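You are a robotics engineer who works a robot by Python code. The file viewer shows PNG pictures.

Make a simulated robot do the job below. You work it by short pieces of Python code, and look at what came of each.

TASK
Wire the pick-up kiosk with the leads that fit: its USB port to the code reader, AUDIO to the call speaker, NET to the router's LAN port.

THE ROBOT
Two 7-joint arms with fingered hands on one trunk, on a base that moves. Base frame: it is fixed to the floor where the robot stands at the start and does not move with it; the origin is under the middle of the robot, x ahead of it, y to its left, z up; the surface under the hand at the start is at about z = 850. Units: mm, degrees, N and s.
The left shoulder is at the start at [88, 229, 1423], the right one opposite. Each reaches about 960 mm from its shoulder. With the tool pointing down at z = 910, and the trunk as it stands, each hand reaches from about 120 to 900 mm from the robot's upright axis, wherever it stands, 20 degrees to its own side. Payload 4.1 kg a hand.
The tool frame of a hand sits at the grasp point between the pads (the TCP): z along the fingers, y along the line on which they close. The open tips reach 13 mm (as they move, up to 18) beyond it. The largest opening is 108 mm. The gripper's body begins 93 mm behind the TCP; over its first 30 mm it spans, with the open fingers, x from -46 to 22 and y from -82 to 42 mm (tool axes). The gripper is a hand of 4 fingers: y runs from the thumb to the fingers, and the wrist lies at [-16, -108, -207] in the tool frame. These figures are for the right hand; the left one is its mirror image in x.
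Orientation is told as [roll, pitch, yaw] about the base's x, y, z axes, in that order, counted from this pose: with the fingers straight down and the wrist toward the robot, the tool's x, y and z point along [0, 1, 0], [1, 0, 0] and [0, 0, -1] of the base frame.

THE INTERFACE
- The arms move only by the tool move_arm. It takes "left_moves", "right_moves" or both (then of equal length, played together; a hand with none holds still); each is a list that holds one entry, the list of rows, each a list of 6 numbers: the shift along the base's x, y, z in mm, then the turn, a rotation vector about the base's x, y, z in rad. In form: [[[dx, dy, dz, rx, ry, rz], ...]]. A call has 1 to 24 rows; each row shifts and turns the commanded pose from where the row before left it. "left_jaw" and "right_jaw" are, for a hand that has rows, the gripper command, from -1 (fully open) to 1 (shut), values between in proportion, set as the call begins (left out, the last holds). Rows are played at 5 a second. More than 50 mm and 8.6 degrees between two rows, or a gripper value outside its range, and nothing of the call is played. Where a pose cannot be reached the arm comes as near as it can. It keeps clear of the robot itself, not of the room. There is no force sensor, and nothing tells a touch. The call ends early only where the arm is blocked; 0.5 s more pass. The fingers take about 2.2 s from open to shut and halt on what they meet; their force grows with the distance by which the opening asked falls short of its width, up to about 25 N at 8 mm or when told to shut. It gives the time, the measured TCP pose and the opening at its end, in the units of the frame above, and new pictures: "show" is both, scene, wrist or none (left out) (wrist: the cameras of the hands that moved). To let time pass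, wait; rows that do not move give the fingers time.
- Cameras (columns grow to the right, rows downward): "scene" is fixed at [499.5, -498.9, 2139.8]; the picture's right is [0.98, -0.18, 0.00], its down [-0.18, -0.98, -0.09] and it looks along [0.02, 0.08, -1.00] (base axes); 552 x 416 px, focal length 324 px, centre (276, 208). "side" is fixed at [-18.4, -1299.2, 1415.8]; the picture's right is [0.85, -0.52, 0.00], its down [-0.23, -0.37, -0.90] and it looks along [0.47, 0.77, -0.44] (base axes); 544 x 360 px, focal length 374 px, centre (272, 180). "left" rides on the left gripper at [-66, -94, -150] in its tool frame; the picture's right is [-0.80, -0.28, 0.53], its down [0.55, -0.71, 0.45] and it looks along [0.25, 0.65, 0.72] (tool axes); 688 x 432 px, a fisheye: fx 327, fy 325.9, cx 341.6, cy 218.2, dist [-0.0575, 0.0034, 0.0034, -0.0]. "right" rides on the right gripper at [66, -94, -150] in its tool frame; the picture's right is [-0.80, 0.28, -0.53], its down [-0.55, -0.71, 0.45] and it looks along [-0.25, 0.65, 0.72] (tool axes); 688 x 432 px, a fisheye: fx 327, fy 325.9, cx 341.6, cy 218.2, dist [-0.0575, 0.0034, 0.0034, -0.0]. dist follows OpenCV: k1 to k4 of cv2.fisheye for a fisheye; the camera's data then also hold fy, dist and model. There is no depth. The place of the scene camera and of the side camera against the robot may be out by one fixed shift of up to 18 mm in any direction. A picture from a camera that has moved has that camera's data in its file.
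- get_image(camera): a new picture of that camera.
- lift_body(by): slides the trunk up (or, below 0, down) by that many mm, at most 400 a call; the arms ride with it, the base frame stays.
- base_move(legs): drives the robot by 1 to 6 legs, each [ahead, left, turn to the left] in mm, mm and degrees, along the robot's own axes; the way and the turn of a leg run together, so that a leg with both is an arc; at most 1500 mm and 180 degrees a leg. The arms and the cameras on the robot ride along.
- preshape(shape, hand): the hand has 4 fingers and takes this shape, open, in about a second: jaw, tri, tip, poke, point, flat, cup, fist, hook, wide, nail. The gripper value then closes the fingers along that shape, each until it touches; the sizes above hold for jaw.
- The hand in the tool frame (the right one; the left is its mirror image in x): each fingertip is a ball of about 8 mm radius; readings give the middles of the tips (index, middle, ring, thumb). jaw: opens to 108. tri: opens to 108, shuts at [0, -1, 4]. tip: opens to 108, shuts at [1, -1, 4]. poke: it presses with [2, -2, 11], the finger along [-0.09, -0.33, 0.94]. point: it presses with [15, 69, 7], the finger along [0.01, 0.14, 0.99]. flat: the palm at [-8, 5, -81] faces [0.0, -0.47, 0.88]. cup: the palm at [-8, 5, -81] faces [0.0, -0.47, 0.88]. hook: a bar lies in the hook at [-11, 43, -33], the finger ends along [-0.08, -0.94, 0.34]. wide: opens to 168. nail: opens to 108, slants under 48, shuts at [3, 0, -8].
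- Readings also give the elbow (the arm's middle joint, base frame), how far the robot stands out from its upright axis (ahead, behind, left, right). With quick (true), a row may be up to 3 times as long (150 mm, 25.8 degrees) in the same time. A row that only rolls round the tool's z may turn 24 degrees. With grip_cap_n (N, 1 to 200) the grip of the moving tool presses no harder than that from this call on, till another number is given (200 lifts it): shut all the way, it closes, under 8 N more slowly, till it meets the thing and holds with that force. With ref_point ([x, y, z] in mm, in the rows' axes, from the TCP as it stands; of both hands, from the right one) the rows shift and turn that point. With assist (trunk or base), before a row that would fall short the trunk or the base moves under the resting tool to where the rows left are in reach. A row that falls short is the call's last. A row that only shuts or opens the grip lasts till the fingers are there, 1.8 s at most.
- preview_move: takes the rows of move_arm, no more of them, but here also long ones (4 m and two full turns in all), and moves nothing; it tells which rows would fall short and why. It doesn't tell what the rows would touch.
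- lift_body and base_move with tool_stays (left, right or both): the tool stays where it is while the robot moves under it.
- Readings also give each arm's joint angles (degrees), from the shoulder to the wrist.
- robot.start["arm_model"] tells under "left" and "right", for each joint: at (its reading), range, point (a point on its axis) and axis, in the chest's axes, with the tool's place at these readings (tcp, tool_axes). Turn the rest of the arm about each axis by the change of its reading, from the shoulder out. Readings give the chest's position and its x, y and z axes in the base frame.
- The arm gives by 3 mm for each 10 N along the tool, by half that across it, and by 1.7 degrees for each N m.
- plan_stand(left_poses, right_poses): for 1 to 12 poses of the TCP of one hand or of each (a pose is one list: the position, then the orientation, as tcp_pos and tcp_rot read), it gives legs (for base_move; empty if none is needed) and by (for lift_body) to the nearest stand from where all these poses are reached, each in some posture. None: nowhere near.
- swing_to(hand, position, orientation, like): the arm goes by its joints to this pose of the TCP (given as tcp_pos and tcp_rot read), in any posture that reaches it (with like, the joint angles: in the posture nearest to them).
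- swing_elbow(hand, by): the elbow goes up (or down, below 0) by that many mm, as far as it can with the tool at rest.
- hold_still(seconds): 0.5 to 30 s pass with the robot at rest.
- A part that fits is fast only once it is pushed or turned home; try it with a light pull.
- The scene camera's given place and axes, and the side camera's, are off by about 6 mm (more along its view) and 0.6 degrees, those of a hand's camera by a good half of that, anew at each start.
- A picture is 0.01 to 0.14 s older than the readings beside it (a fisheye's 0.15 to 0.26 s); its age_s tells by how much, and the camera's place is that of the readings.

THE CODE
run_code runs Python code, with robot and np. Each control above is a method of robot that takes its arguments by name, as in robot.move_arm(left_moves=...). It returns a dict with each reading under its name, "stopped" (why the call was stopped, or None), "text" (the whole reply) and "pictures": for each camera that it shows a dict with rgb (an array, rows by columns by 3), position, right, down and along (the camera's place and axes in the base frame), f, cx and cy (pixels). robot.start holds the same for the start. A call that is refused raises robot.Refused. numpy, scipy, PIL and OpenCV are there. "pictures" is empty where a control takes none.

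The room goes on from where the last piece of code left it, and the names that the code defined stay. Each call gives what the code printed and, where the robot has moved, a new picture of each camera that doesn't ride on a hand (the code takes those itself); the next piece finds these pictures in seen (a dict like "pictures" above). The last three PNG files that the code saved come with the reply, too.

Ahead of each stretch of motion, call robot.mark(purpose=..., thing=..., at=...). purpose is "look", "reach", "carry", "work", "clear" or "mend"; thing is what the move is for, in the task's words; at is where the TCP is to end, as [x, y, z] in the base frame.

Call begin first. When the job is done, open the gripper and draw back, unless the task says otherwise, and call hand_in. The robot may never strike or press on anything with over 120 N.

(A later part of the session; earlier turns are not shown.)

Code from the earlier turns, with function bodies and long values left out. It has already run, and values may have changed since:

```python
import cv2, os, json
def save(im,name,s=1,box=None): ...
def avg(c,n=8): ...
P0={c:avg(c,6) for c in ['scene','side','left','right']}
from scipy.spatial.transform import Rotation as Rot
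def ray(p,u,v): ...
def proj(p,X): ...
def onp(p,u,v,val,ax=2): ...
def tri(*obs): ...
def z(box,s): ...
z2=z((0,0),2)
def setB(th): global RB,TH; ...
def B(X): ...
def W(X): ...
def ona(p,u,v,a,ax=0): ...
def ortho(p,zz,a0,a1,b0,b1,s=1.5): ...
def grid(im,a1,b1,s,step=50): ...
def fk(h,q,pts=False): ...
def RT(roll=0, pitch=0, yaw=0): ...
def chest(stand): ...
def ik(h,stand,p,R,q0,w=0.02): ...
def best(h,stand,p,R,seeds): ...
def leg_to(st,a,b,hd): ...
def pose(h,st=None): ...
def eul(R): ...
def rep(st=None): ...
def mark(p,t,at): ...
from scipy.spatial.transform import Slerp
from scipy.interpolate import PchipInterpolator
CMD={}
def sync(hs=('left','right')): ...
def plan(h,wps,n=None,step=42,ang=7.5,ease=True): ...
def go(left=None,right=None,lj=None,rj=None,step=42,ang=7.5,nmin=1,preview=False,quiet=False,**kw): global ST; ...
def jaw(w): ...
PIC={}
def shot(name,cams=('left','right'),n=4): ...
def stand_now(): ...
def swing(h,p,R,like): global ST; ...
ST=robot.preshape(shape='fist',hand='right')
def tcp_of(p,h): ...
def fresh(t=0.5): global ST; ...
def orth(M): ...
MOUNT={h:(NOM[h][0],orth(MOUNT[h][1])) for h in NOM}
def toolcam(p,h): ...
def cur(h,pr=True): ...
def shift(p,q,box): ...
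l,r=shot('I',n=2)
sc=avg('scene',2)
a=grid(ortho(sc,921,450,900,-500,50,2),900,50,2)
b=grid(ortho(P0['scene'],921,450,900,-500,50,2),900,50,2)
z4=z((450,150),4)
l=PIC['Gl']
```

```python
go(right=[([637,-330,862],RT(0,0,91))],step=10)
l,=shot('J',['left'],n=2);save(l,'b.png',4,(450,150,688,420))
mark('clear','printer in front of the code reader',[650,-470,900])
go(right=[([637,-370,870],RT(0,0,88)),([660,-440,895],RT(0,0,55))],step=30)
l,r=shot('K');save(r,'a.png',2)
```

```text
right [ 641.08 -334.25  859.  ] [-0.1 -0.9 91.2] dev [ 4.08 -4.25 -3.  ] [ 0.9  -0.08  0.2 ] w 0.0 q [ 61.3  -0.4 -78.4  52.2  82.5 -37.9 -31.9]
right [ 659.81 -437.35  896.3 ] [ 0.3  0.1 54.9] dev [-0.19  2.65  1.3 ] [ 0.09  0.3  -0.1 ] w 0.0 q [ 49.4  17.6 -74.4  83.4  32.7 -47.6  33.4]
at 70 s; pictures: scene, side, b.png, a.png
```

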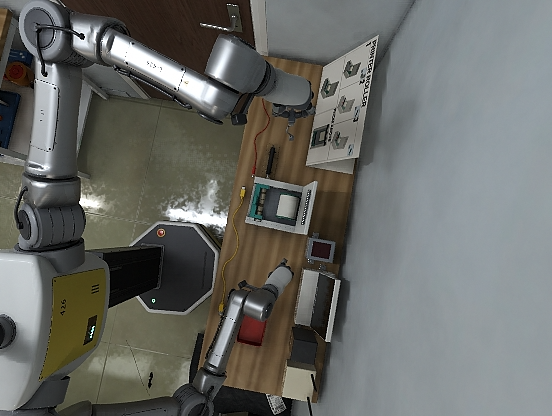

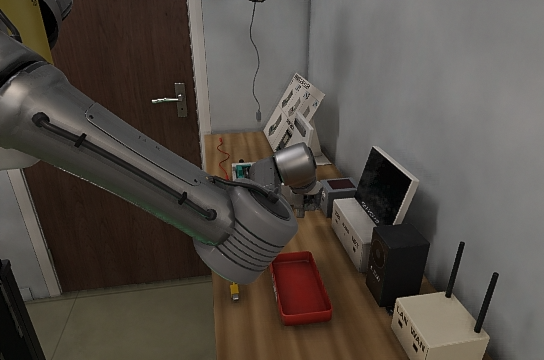

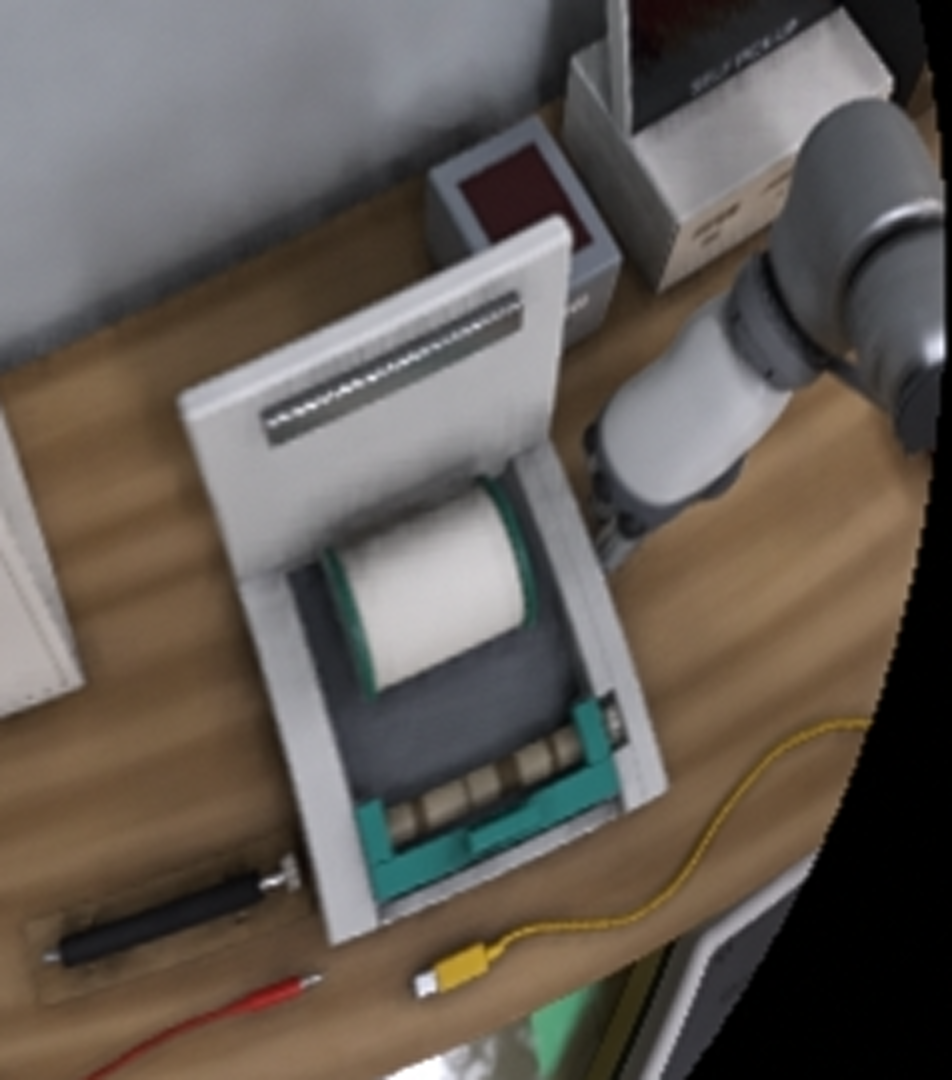

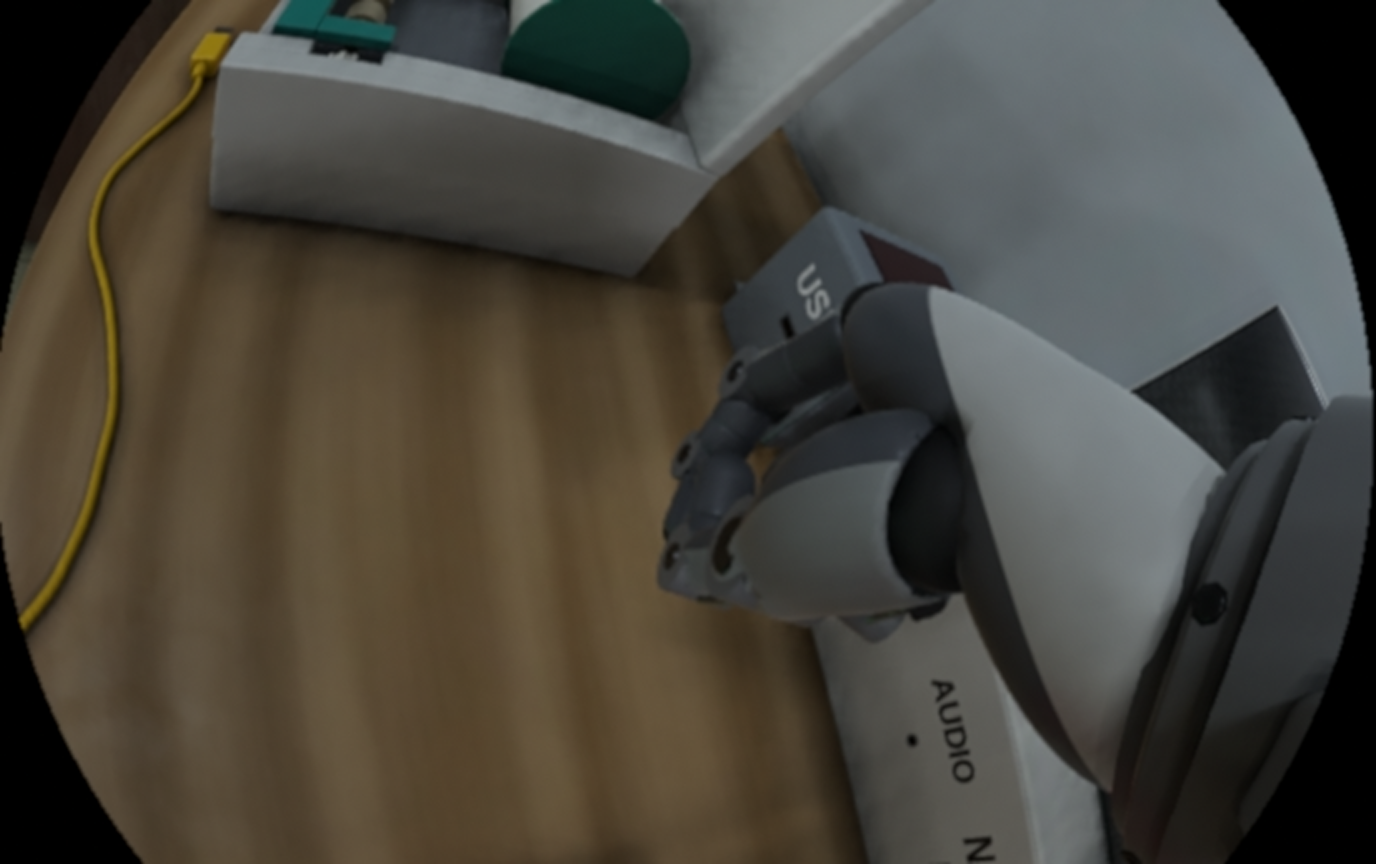

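```python
def viewR(p,yw=0,rl=0):
    zt=np.array([0,np.cos(np.radians(p)),np.sin(np.radians(p))]);xt=np.array([1.,0,0]);R=np.array([xt,np.cross(zt,xt),zt]).T
    return Rot.from_euler('z',yw,degrees=True).as_matrix()@Rot.from_euler('y',rl,degrees=True).as_matrix()@R
def camat(h,cpos,R):
    p=np.array(cpos,float)-R@MOUNT[h][0]
    q=dict(P0[h]);q['position']=W(cpos);q['right'],q['down'],q['along']=(RB@R@MOUNT[h][1]).T
    return p,q
qr=np.array(ST['right_joint angles']);sn=stand_now();print(sn,qr)
for cp in [(675,-640,985),(680,-720,985)]:
  for pp,yw,rl in [(10,0,0),(10,-20,0),(0,-20,0),(10,-20,-20),(10,-20,20),(0,-30,30),(-10,-30,30)]:
    R=viewR(pp,yw,rl);p,q=camat('right',cp,R)
    for seed in [qr,[50,20,-70,80,-80,-60,-100],[50,20,-70,80,60,-60,150]]:
        qq,e,m,Ps=ik('right',sn,p,R,np.array(seed,float),w=0.005)
        if e<1: print(cp,pp,yw,rl,'tcp',p.round(),'px',proj(q,W([750,cp[1]+290,891])).round(),qq.round(),round(m),'elb',Ps[3].round(),'wr',Ps[5].round())
```

```text
(np.float64(57.87324417111138), np.float64(-592.8438728781052), np.float64(4.9), 1389.7) [ 49.4  17.6 -74.4  83.4  32.7 -47.6  33.4]
(675, -640, 985) 10 0 0 tcp [ 609. -476.  918.] px [166. 194.] [ 20.  17. -37.  88.  78. -52. 118.] 40 elb [ 320. -898. 1053.] wr [ 593. -699.  989.]
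(675, -640, 985) 10 0 0 tcp [ 609. -476.  918.] px [166. 194.] [ 30.  25. -59.  65. -59.  38. -97.] 48 elb [ 374. -927. 1092.] wr [ 593. -699.  989.]
(675, -640, 985) 10 0 0 tcp [ 609. -476.  918.] px [166. 194.] [ 21.  19. -39.  88.  80. -51. 118.] 42 elb [ 326. -904. 1057.] wr [ 593. -699.  989.]
(675, -640, 985) 10 -20 0 tcp [ 669. -463.  918.] px [253. 258.] [ 14.   4. -27.  86.  53. -47. 130.] 27 elb [ 274. -821. 1027.] wr [ 578. -667.  989.]
(675, -640, 985) 10 -20 0 tcp [ 669. -463.  918.] px [253. 258.] [ 31.  23. -62.  66. -60.  16. -86.] 46 elb [ 377. -912. 1090.] wr [ 578. -667.  989.]
(675, -640, 985) 10 -20 0 tcp [ 669. -463.  918.] px [253. 258.] [ 15.   4. -27.  86.  53. -47. 131.] 27 elb [ 275. -824. 1027.] wr [ 578. -667.  989.]
(675, -640, 985) 0 -20 0 tcp [ 664. -476.  891.] px [225. 306.] [ 14.   1. -25.  86.  42. -56. 135.] 24 elb [ 268. -806. 1025.] wr [ 578. -665.  999.]
(675, -640, 985) 0 -20 0 tcp [ 664. -476.  891.] px [225. 306.] [ 40.  28. -76.  67. -71.  13. -61.] 51 elb [ 425. -927. 1136.] wr [ 578. -665.  999.]
(675, -640, 985) 0 -20 0 tcp [ 664. -476.  891.] px [225. 306.] [ 14.   2. -25.  86.  42. -55. 136.] 25 elb [ 269. -808. 1025.] wr [ 578. -665.  999.]
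(675, -640, 985) 10 -20 -20 tcp [ 694. -472.  900.] px [272. 288.] [ 17.   6. -32.  79.  51. -32. 116.] 29 elb [ 289. -833. 1032.] wr [ 581. -668.  961.]
(675, -640, 985) 10 -20 -20 tcp [ 694. -472.  900.] px [272. 288.] [  56.   25. -101.   58. -109.  -18.  -17.] 46 elb [ 487. -881. 1198.] wr [ 581. -668.  961.]
(675, -640, 985) 10 -20 -20 tcp [ 694. -472.  900.] px [272. 288.] [ 17.   7. -33.  80.  51. -31. 117.] 30 elb [ 291. -836. 1033.] wr [ 581. -668.  961.]
(675, -640, 985) 10 -20 20 tcp [ 651. -457.  945.] px [226. 235.] [  70.   27. -114.   70. -121.  -24.   44.] 33 elb [ 529. -864. 1281.] wr [ 584. -669. 1017.]
(675, -640, 985) 10 -20 20 tcp [ 651. -457.  945.] px [226. 235.] [ 35.  27. -68.  71. -51.  21. -69.] 50 elb [ 399. -929. 1112.] wr [ 584. -669. 1017.]
(675, -640, 985) 10 -20 20 tcp [ 651. -457.  945.] px [226. 235.] [ 14.   1. -22.  91.  58. -60. 145.] 24 elb [ 270. -808. 1026.] wr [ 584. -669. 1017.]
(675, -640, 985) 0 -30 30 tcp [ 660. -458.  937.] px [234. 276.] [ 43.  30. -78.  73. -52.  17. -45.] 53 elb [ 438. -931. 1152.] wr [ 591. -657. 1038.]
(675, -640, 985) 0 -30 30 tcp [ 660. -458.  937.] px [234. 276.] [ 41.  29. -74.  72. -58.  19. -42.] 52 elb [ 432. -930. 1144.] wr [ 591. -657. 1038.]
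(675, -640, 985) 0 -30 30 tcp [ 660. -458.  937.] px [234. 276.] [ 14.  -6. -16.  90.  47. -71. 159.] 13 elb [ 266. -764. 1029.] wr [ 591. -657. 1038.]
(675, -640, 985) -10 -30 30 tcp [ 640. -468.  915.] px [206. 325.] [ 47.  31. -80.  72. -63.  25. -32.] 54 elb [ 454. -931. 1170.] wr [ 597. -657. 1047.]
(675, -640, 985) -10 -30 30 tcp [ 640. -468.  915.] px [206. 325.] [ 44.  30. -76.  71. -68.  28. -30.] 53 elb [ 446. -930. 1160.] wr [ 597. -657. 1047.]
(675, -640, 985) -10 -30 30 tcp [ 640. -468.  915.] px [206. 325.] [ 15.  -6. -16.  90.  43. -80. 160.] 12 elb [ 272. -763. 1031.] wr [ 597. -657. 1047.]
(680, -720, 985) 10 0 0 tcp [ 614. -556.  918.] px [170. 197.] [ 18.  26. -34.  90.  87. -55. 112.] 49 elb [ 312. -954. 1066.] wr [ 598. -779.  989.]
(680, -720, 985) 10 0 0 tcp [ 614. -556.  918.] px [170. 197.] [  28.   34.  -61.   68.  -50.   41. -104.] 57 elb [ 365. -983. 1111.] wr [ 598. -779.  989.]
(680, -720, 985) 10 0 0 tcp [ 614. -556.  918.] px [170. 197.] [ 23.  31. -44.  90.  95. -46. 112.] 54 elb [ 339. -980. 1092.] wr [ 598. -779.  989.]
(680, -720, 985) 10 -20 0 tcp [ 674. -543.  918.] px [257. 260.] [ 12.   9. -21.  90.  61. -53. 125.] 32 elb [ 262. -865. 1025.] wr [ 583. -747.  989.]
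(680, -720, 985) 10 -20 0 tcp [ 674. -543.  918.] px [257. 260.] [ 25.  29. -55.  69. -59.  23. -90.] 52 elb [ 350. -962. 1090.] wr [ 583. -747.  989.]
(680, -720, 985) 10 -20 0 tcp [ 674. -543.  918.] px [257. 260.] [ 12.  10. -21.  90.  61. -52. 125.] 33 elb [ 264. -869. 1026.] wr [ 583. -747.  989.]
(680, -720, 985) 0 -20 0 tcp [ 669. -556.  891.] px [229. 308.] [ 11.   7. -18.  90.  49. -61. 129.] 30 elb [ 257. -847. 1022.] wr [ 583. -745.  999.]
(680, -720, 985) 0 -20 0 tcp [ 669. -556.  891.] px [229. 308.] [ 34.  35. -70.  71. -64.  17. -74.] 58 elb [ 393. -983. 1133.] wr [ 583. -745.  999.]
(680, -720, 985) 0 -20 0 tcp [ 669. -556.  891.] px [229. 308.] [ 12.  10. -23.  91.  51. -57. 132.] 33 elb [ 264. -868. 1026.] wr [ 583. -745.  999.]
(680, -720, 985) 10 -20 -20 tcp [ 699. -552.  900.] px [276. 291.] [ 14.  13. -27.  84.  61. -36. 109.] 36 elb [ 279. -883. 1033.] wr [ 586. -748.  961.]
(680, -720, 985) 10 -20 -20 tcp [ 699. -552.  900.] px [276. 291.] [  57.   33. -105.   62. -114.  -23.  -10.] 42 elb [ 487. -931. 1220.] wr [ 586. -748.  961.]
(680, -720, 985) 10 -20 -20 tcp [ 699. -552.  900.] px [276. 291.] [ 14.  14. -29.  84.  62. -35. 110.] 37 elb [ 282. -890. 1035.] wr [ 586. -748.  961.]
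(680, -720, 985) 10 -20 20 tcp [ 656. -537.  945.] px [230. 235.] [  70.   35. -117.   74. -126.  -29.   46.] 30 elb [ 524. -917. 1297.] wr [ 589. -749. 1017.]
(680, -720, 985) 10 -20 20 tcp [ 656. -537.  945.] px [230. 235.] [ 30.  34. -63.  75. -49.  27. -74.] 57 elb [ 374. -984. 1118.] wr [ 589. -749. 1017.]
(680, -720, 985) 10 -20 20 tcp [ 656. -537.  945.] px [230. 235.] [ 12.   7. -16.  94.  65. -66. 141.] 30 elb [ 261. -853. 1024.] wr [ 589. -749. 1017.]
(680, -720, 985) 0 -30 30 tcp [ 665. -538.  937.] px [239. 276.] [ 39.  38. -74.  77. -47.  21. -54.] 61 elb [ 414. -990. 1158.] wr [ 596. -737. 1038.]
(680, -720, 985) 0 -30 30 tcp [ 665. -538.  937.] px [239. 276.] [ 37.  37. -71.  76. -52.  23. -51.] 60 elb [ 407. -988. 1150.] wr [ 596. -737. 1038.]
(680, -720, 985) 0 -30 30 tcp [ 665. -538.  937.] px [239. 276.] [ 12.  -1.  -9.  95.  53. -77. 155.] 17 elb [ 260. -803. 1023.] wr [ 596. -737. 1038.]
(680, -720, 985) -10 -30 30 tcp [ 645. -548.  915.] px [211. 324.] [ 42.  39. -78.  76. -57.  28. -42.] 62 elb [ 431. -990. 1178.] wr [ 602. -737. 1047.]
(680, -720, 985) -10 -30 30 tcp [ 645. -548.  915.] px [211. 324.] [ 40.  39. -74.  76. -62.  31. -39.] 62 elb [ 423. -990. 1168.] wr [ 602. -737. 1047.]
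(680, -720, 985) -10 -30 30 tcp [ 645. -548.  915.] px [211. 324.] [ 13.   0. -10.  95.  49. -85. 157.] 15 elb [ 267. -807. 1025.] wr [ 602. -737. 1047.]
at 70 s; pictures: none, as the robot has not moved
```

```python
r=PIC['Kr']
print('prn',B(onp(r,*z2(635,276),850)),B(onp(r,*z2(210,206),850)))
print('reader bottom FL',B(onp(r,*z2(724,305),850)),'kiosk bottom edge',B(onp(r,*z2(812,632),850)),B(onp(r,*z2(865,860),850)))
print('port',ona(r,*z2(787,326),750),'audio',ona(r,*z2(911,740),750))
print('hang',ona(seen['side'],258,121,25,1))
def rect(p,a,b1,b0,z0,z1,s=8):
    bb,zz=np.meshgrid(np.arange(b1,b0,-1/s),np.arange(z1,z0,-1/s))
    X=W(np.stack([np.full(bb.size,a),bb.ravel(),zz.ravel()],1)); uv=proj(p,X).astype(np.float32)
    return cv2.remap(np.ascontiguousarray(p['rgb']),uv[:,0].reshape(bb.shape),uv[:,1].reshape(bb.shape),cv2.INTER_CUBIC)
def gam(a,g=0.7): return ((a/255.)**g*255).astype(np.uint8)
save(gam(np.vstack([rect(PIC[k],750,-280,-640,840,940,4) for k in ['Kr','Hr','Ar','Al']])),'a.png')
sn=stand_now();q=np.array(ST['left_joint angles'])
for p,yw in [([600,-200,1420],35),([570,-400,1400],70),([565,-490,1330],90),([565,-490,1270],90),([690,-495,1130],90),([690,-400,990],90),([670,-350,900],90),([725,-338,887],90)]:
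    q,e,m,Ps=ik('left',sn,p,RT(0,0,yw),q);print(p,q.round(),round(e,1),round(m),Ps[3].round(),Ps[5].round())
```

```text
prn [ 705.4  -285.24  850.  ] [ 503.16 -277.78  850.  ]
reader bottom FL [ 757.19 -292.53  850.  ] kiosk bottom edge [ 751.62 -461.5   850.  ] [ 749.21 -568.98  850.  ]
port [ 750.   -334.46  889.91] audio [ 750.   -516.15  888.22]
hang [ 631.72   25.   1027.8 ]
[600, -200, 1420] [121.  88. -99. 126.  82. -85.  90.] 0.0 18 [ 235.  -34. 1597.] [ 502. -249. 1627.]
[570, -400, 1400] [ 139.   52. -110.  123.  111.  -93.  146.] 0.0 21 [ 335. -227. 1717.] [ 518. -496. 1607.]
[565, -490, 1330] [ 142.   29. -118.  111.  130.  -84.  163.] 0.1 9 [ 366. -376. 1723.] [ 549. -598. 1537.]
[565, -490, 1270] [ 141.   24. -123.  114.  129.  -75.  166.] 0.1 6 [ 381. -406. 1706.] [ 549. -598. 1477.]
[690, -495, 1130] [ 115.   15. -123.   88.  112.  -80.  163.] 0.1 9 [ 487. -405. 1547.] [ 674. -603. 1337.]
[690, -400, 990] [  88.   26. -113.   89.   83.  -86.  167.] 0.1 5 [ 507. -285. 1398.] [ 674. -508. 1197.]
[670, -350, 900] [ 67.  30. -99.  85.  61. -94. 163.] 0.1 9 [ 467. -225. 1276.] [ 654. -458. 1107.]
[725, -338, 887] [ 64.  24. -92.  67.  56. -92. 150.] 0.0 22 [ 465. -258. 1244.] [ 709. -446. 1094.]
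at 70 s; pictures: a.png
```

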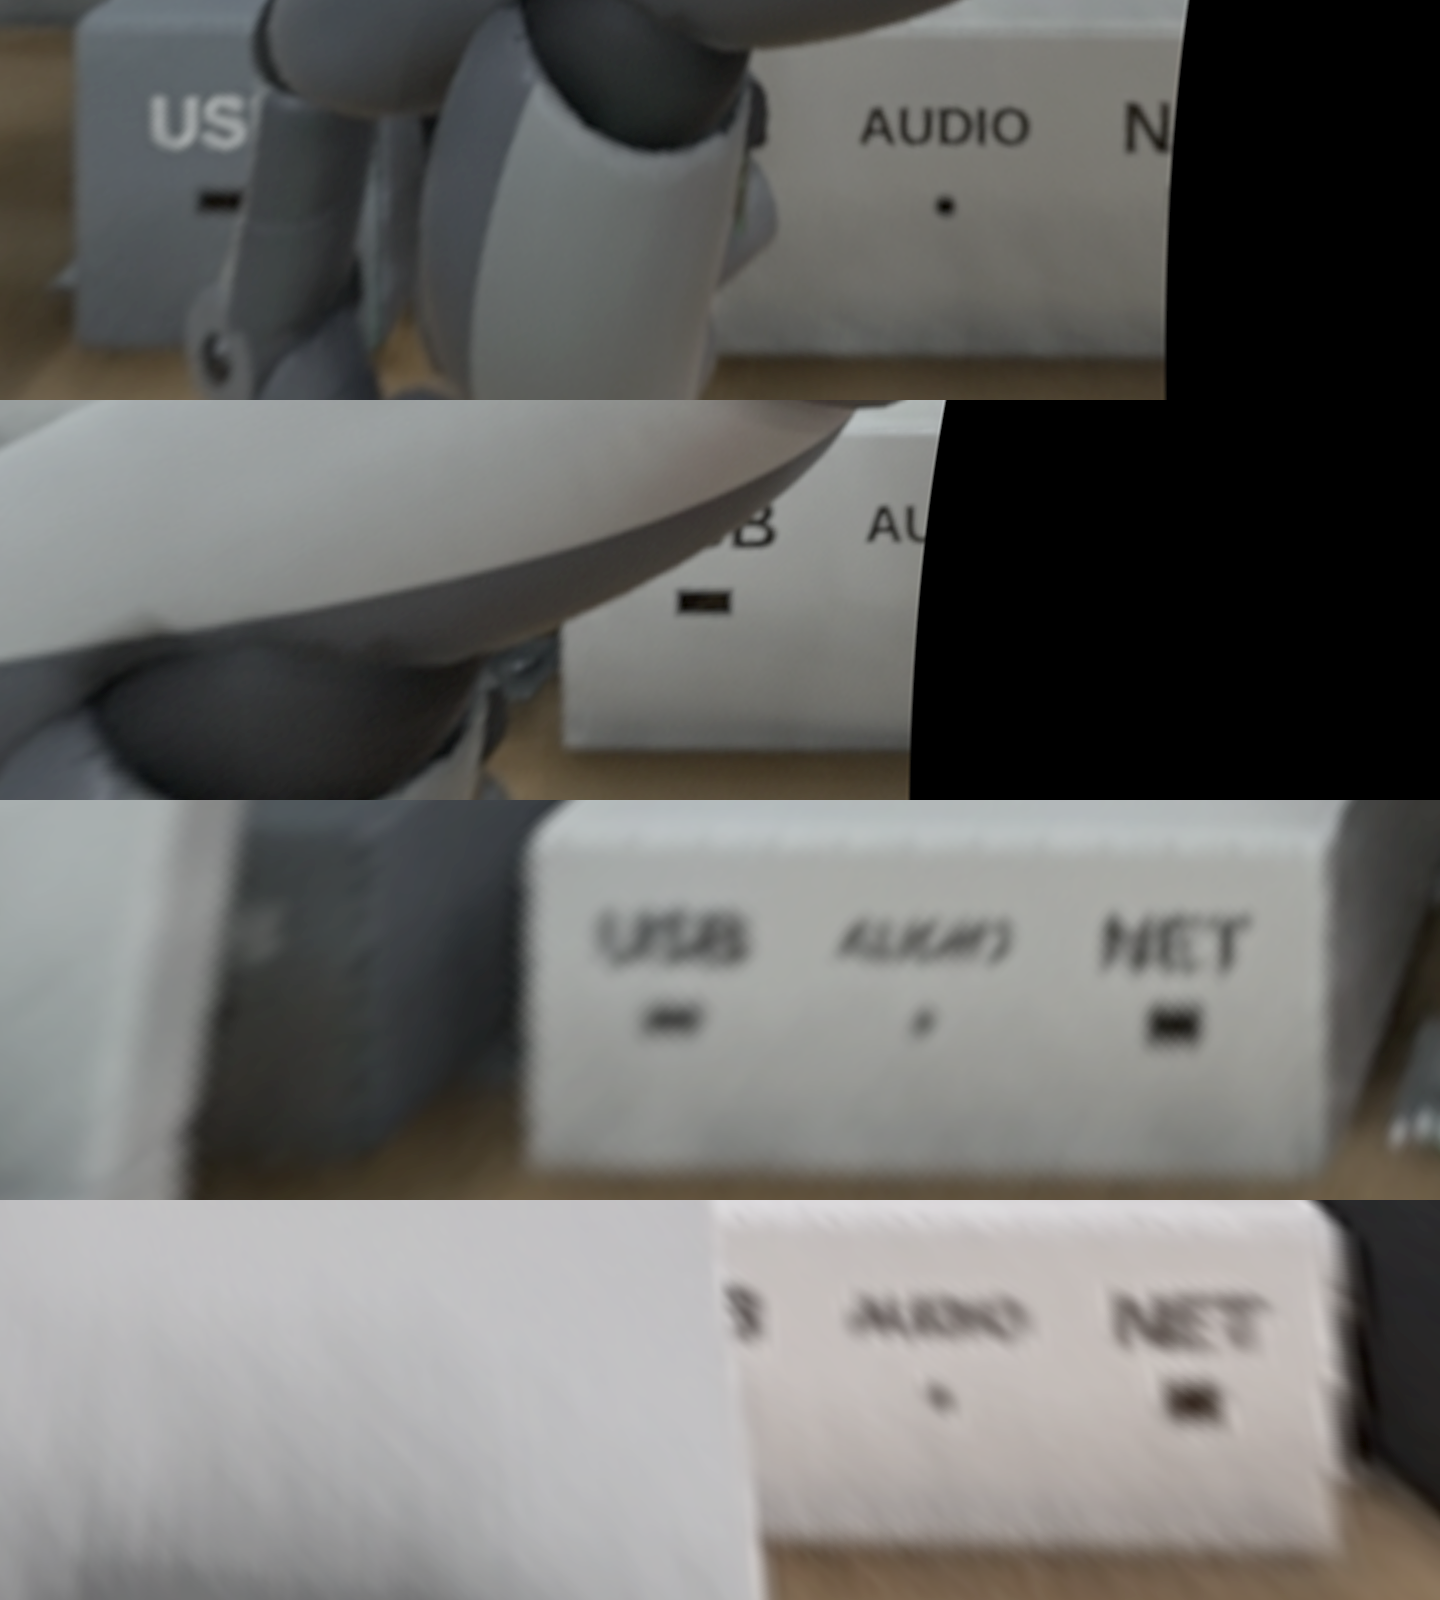

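```python
EASE=[False]
def plan(h,wps,n=None,step=42,ang=7.5):
    ps=[CMD[h][0]]+[np.array(w[0],float) for w in wps];Rs=[CMD[h][1]]
    for w in wps: Rs.append(Rs[-1] if len(w)<2 or w[1] is None else w[1])
    rr=Rot.from_matrix(np.array(Rs))
    d=[max(np.linalg.norm(ps[i+1]-ps[i])/step,np.degrees((rr[i+1]*rr[i].inv()).magnitude())/ang,1e-3) for i in range(len(wps))]
    s=np.r_[0,np.cumsum(d)]
    need=int(np.ceil(s[-1]*(1.08 if len(wps)>1 else 1)*(1.35 if EASE[0] else 1)))
    if n is None: return need
    u=np.linspace(0,1,n+1)
    if EASE[0]:
        k=.25;u=np.where(u<k,u*u/(2*k),np.where(u>1-k,(1-k)-(1-u)**2/(2*k),u-k/2))/(1-k)
    u=np.clip(u*s[-1],0,s[-1]);u[-1]=s[-1]
    Pp=PchipInterpolator(s,np.array(ps))(u);Rq=Slerp(s,rr)(u)
    rows=[[*map(float,W(Pp[i+1]-Pp[i])),*map(float,W((Rq[i+1]*Rq[i].inv()).as_rotvec()))] for i in range(n)]
    return rows,(ps[-1],Rs[-1])
mark('carry','USB lead',[565,-485,1265])
EASE[0]=True
A=dict(left=[([595,-200,1400],RT(0,0,38)),([572,-400,1365],RT(0,0,68)),([565,-485,1265],RT(0,0,80))],right=[([655,-560,930],RT(0,0,55)),([640,-700,960],RT(0,0,55))])
go(**A,nmin=24,preview=True)
```

```text
24 every row is in reach
left fingertips at the last pose, as now bent (base frame): [[369.0, -642.0, 1274.0], [351.0, -649.0, 1329.0], [334.0, -642.0, 1337.0], [355.0, -663.0, 1275.0]]
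right fingertips at the last pose, as now bent (base frame): [[361.0, -865.0, 972.0], [357.0, -890.0, 1022.0], [363.0, -906.0, 1028.0], [366.0, -861.0, 985.0]]
at 71 s; pictures: scene, side
```

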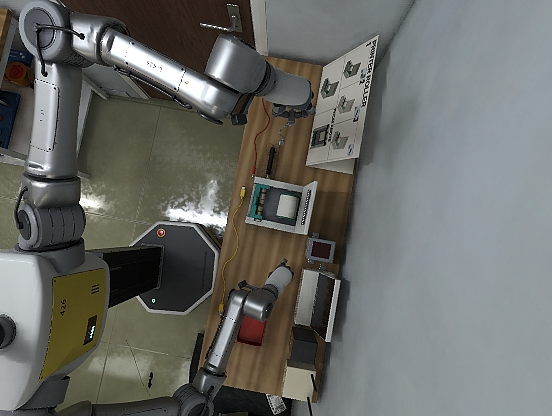

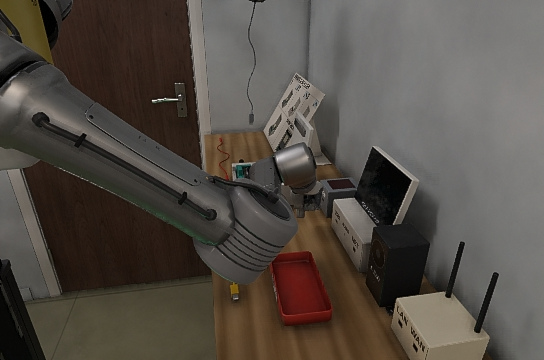

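```python
go(**A,nmin=24)
l,r=shot('L',n=1);save(l,'a.png',2);save(r,'b.png',2)
```

```text
left [ 562.51 -487.63 1267.4 ] [ 0.4  0.  79.8] dev [-2.49 -2.63  2.4 ] [ 0.07  0.39 -0.2 ] w 11.4 q [ 127.5   34.5 -106.9  121.3  111.9  -88.8  170.8]
right [ 640.44 -700.31  959.7 ] [ 0.3  0.  55. ] dev [ 0.44 -0.31 -0.3 ] [ 0.17  0.25 -0.  ] w 0.0 q [ 41.9  55.6 -69.6 114.5  43.1 -42.7  25.5]
at 82 s; pictures: scene, side, a.png, b.png
```

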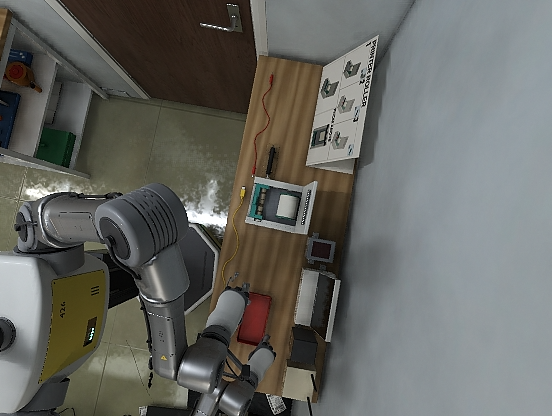

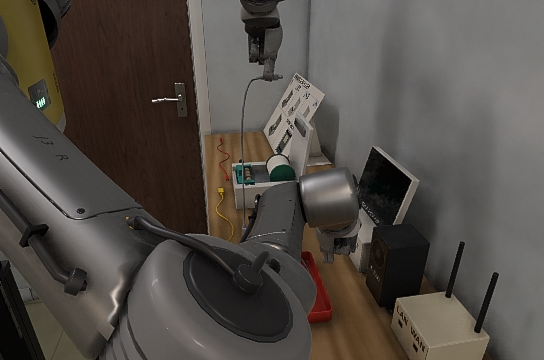

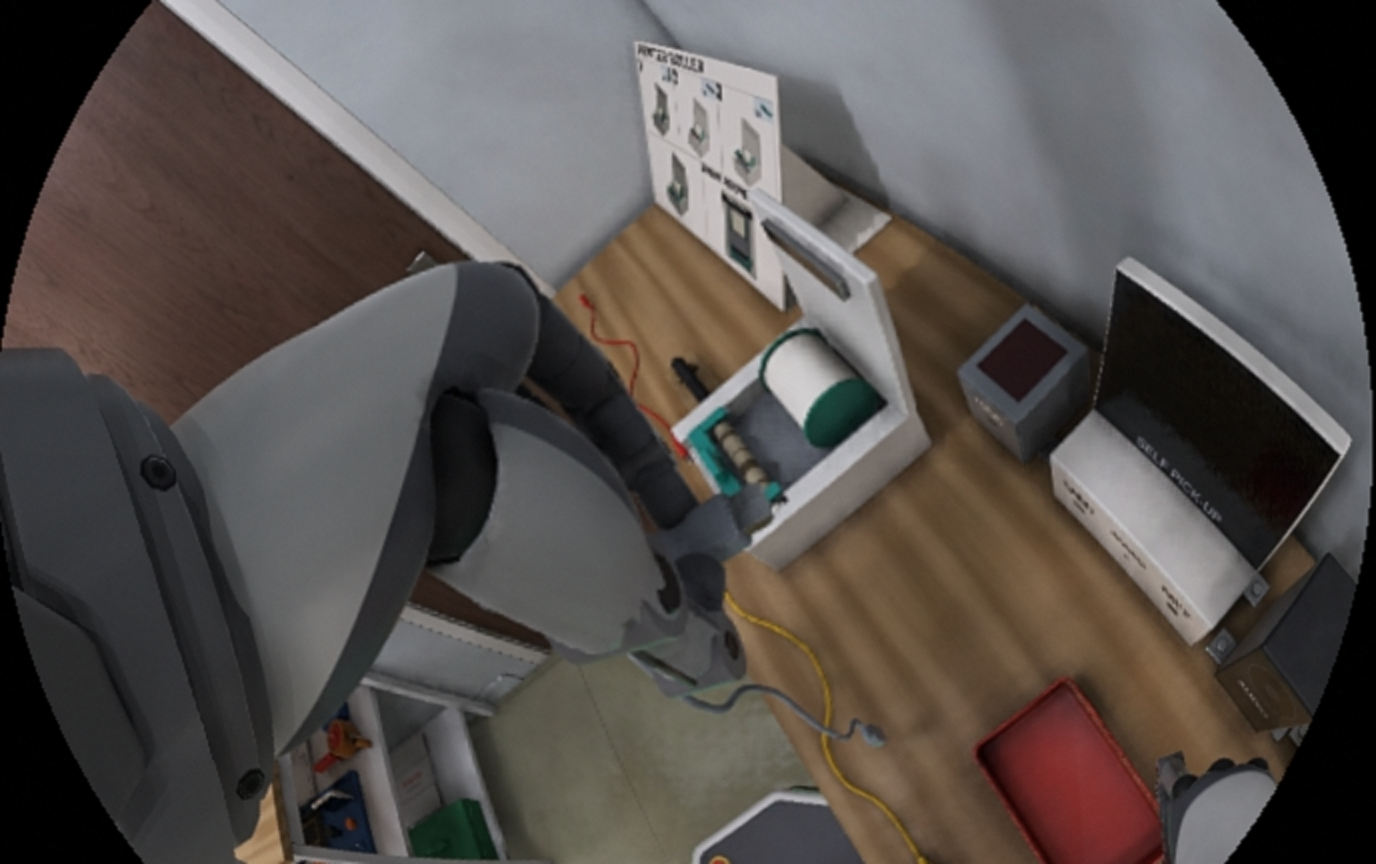

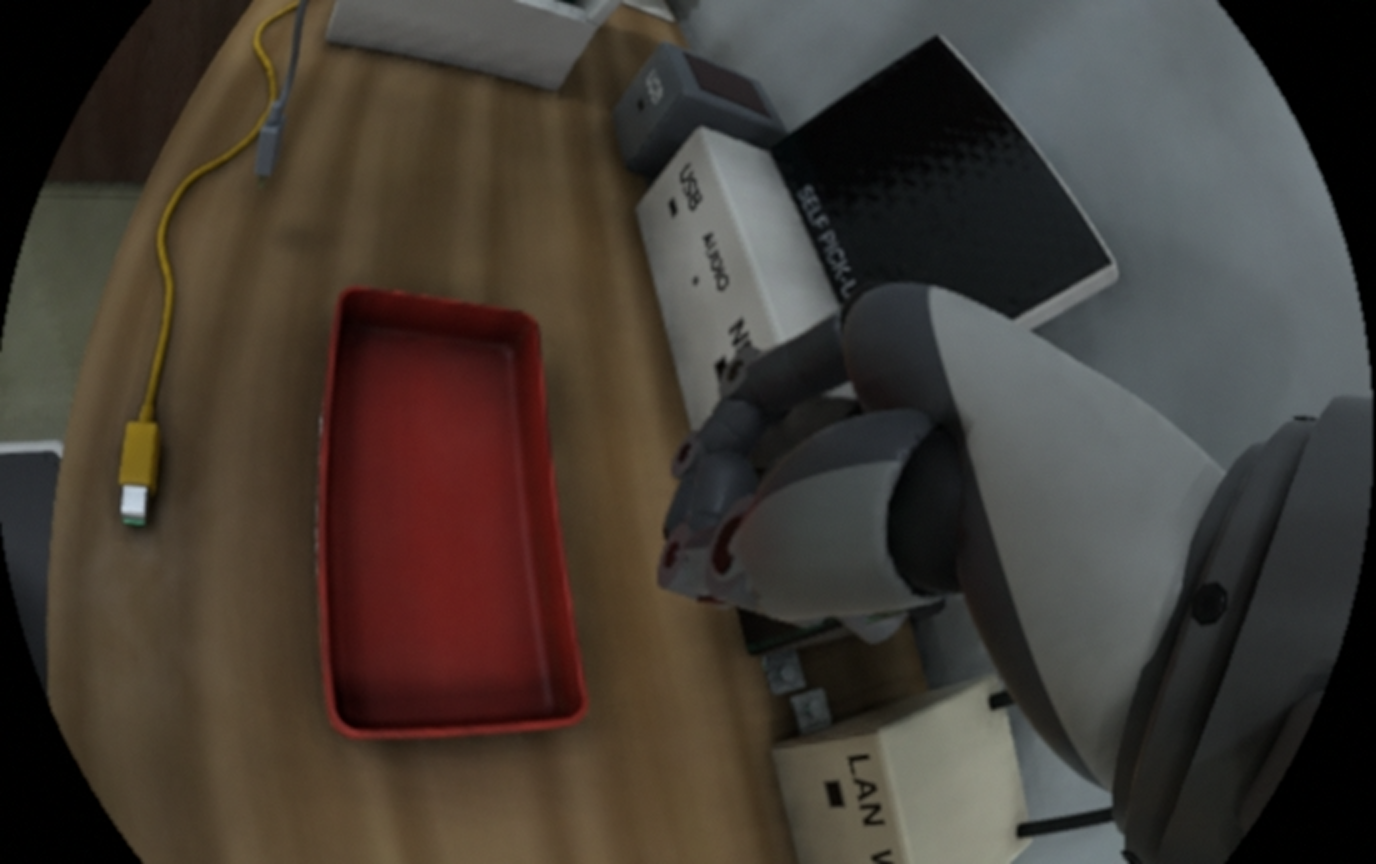

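```python
go(left=[([590,-485,1218],RT(0,0,80)),([640,-485,1178],RT(0,0,80)),([700,-478,1105],RT(0,0,82))],step=22)
l,r=shot('M',n=1);save(l,'a.png',2);save(r,'b.png',2)
```

```text
left [ 697.29 -479.57 1104.5 ] [ 0.2  0.1 82. ] dev [-2.71 -1.57 -0.5 ] [-0.07  0.21 -0.  ] w 11.1 q [ 107.6   21.4 -116.6   93.2   97.1  -82.7  162.1]
at 85 s; pictures: scene, side, a.png, b.png
```

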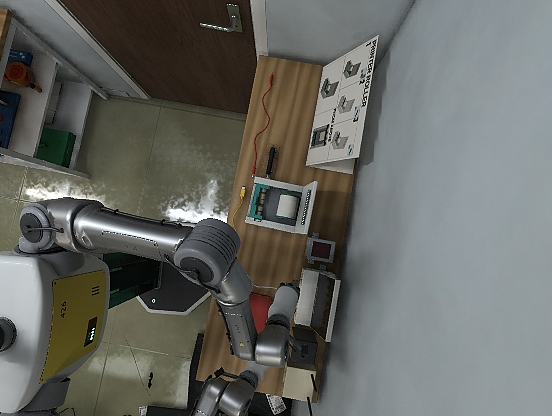

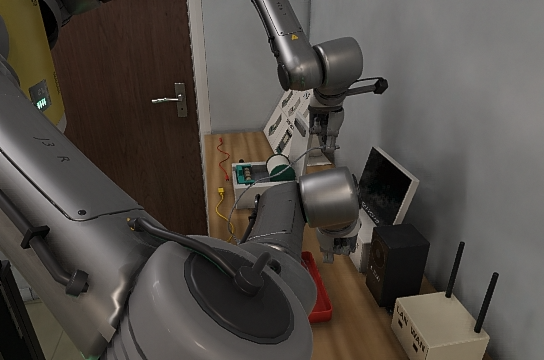

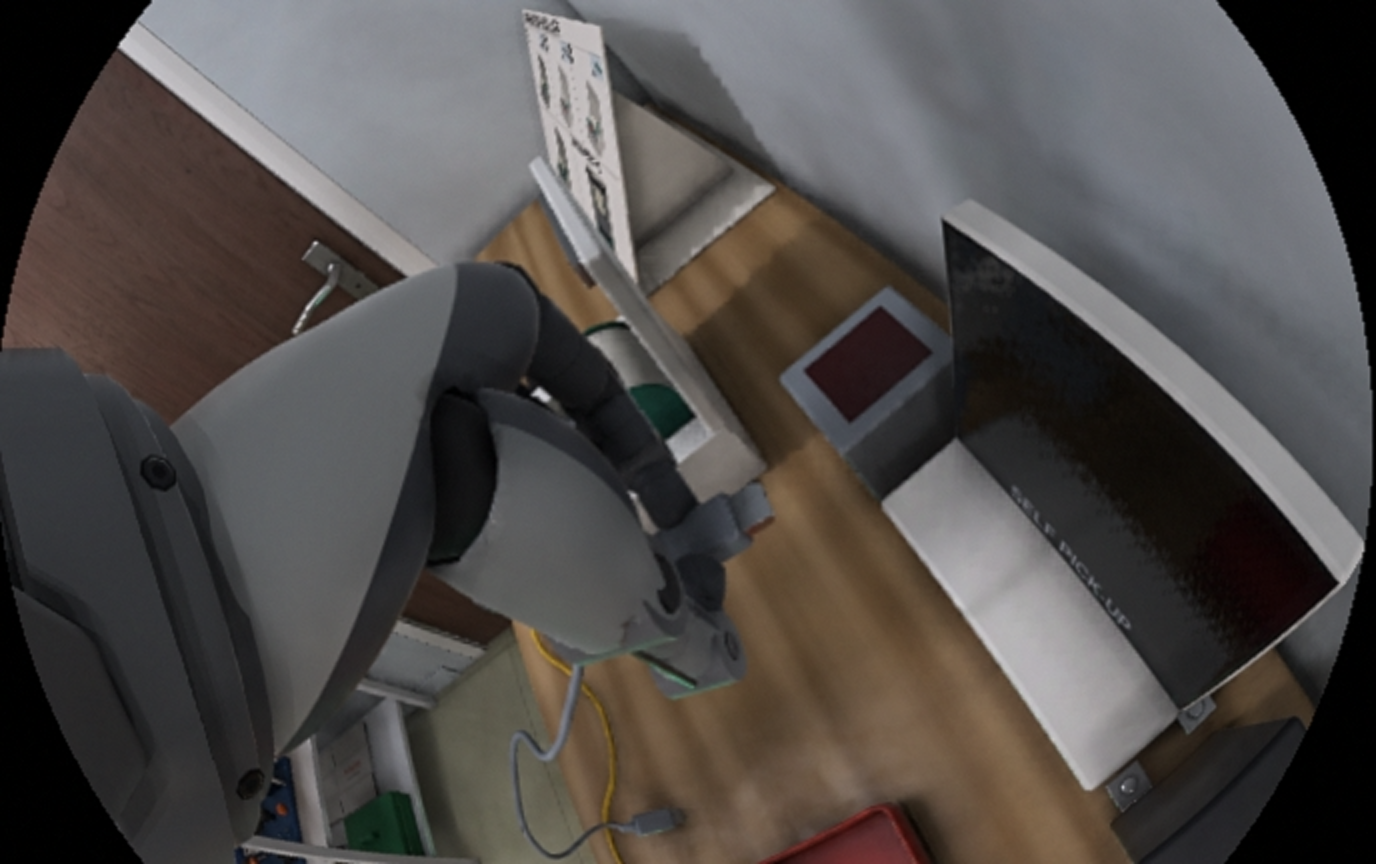

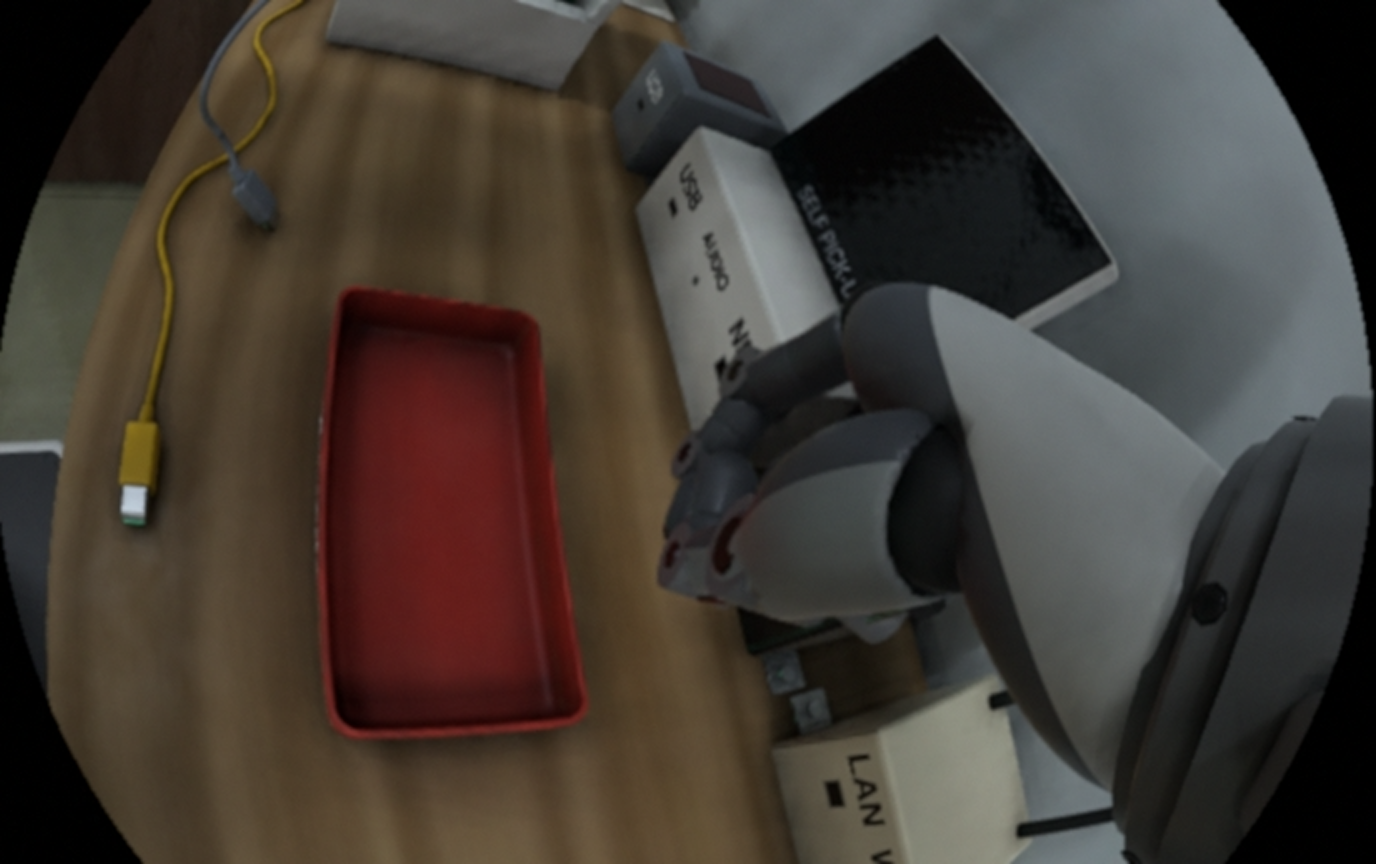

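```python
mark('carry','USB lead',[670,-345,900])
go(left=[([700,-400,1040],RT(0,0,86)),([680,-355,975],RT(0,0,88))],step=22)
l,r=shot('N',n=2);save(l,'a.png',2);save(r,'b.png',2)
```

```text
left [ 678.12 -355.41  977.3 ] [ 0.2 -0.5 87.7] dev [-1.88 -0.41  2.3 ] [ 0.51  0.18 -0.3 ] w 10.8 q [  93.5   28.7 -124.3   95.    83.6  -75.6  168.7]
at 88 s; pictures: scene, side, a.png, b.png
```

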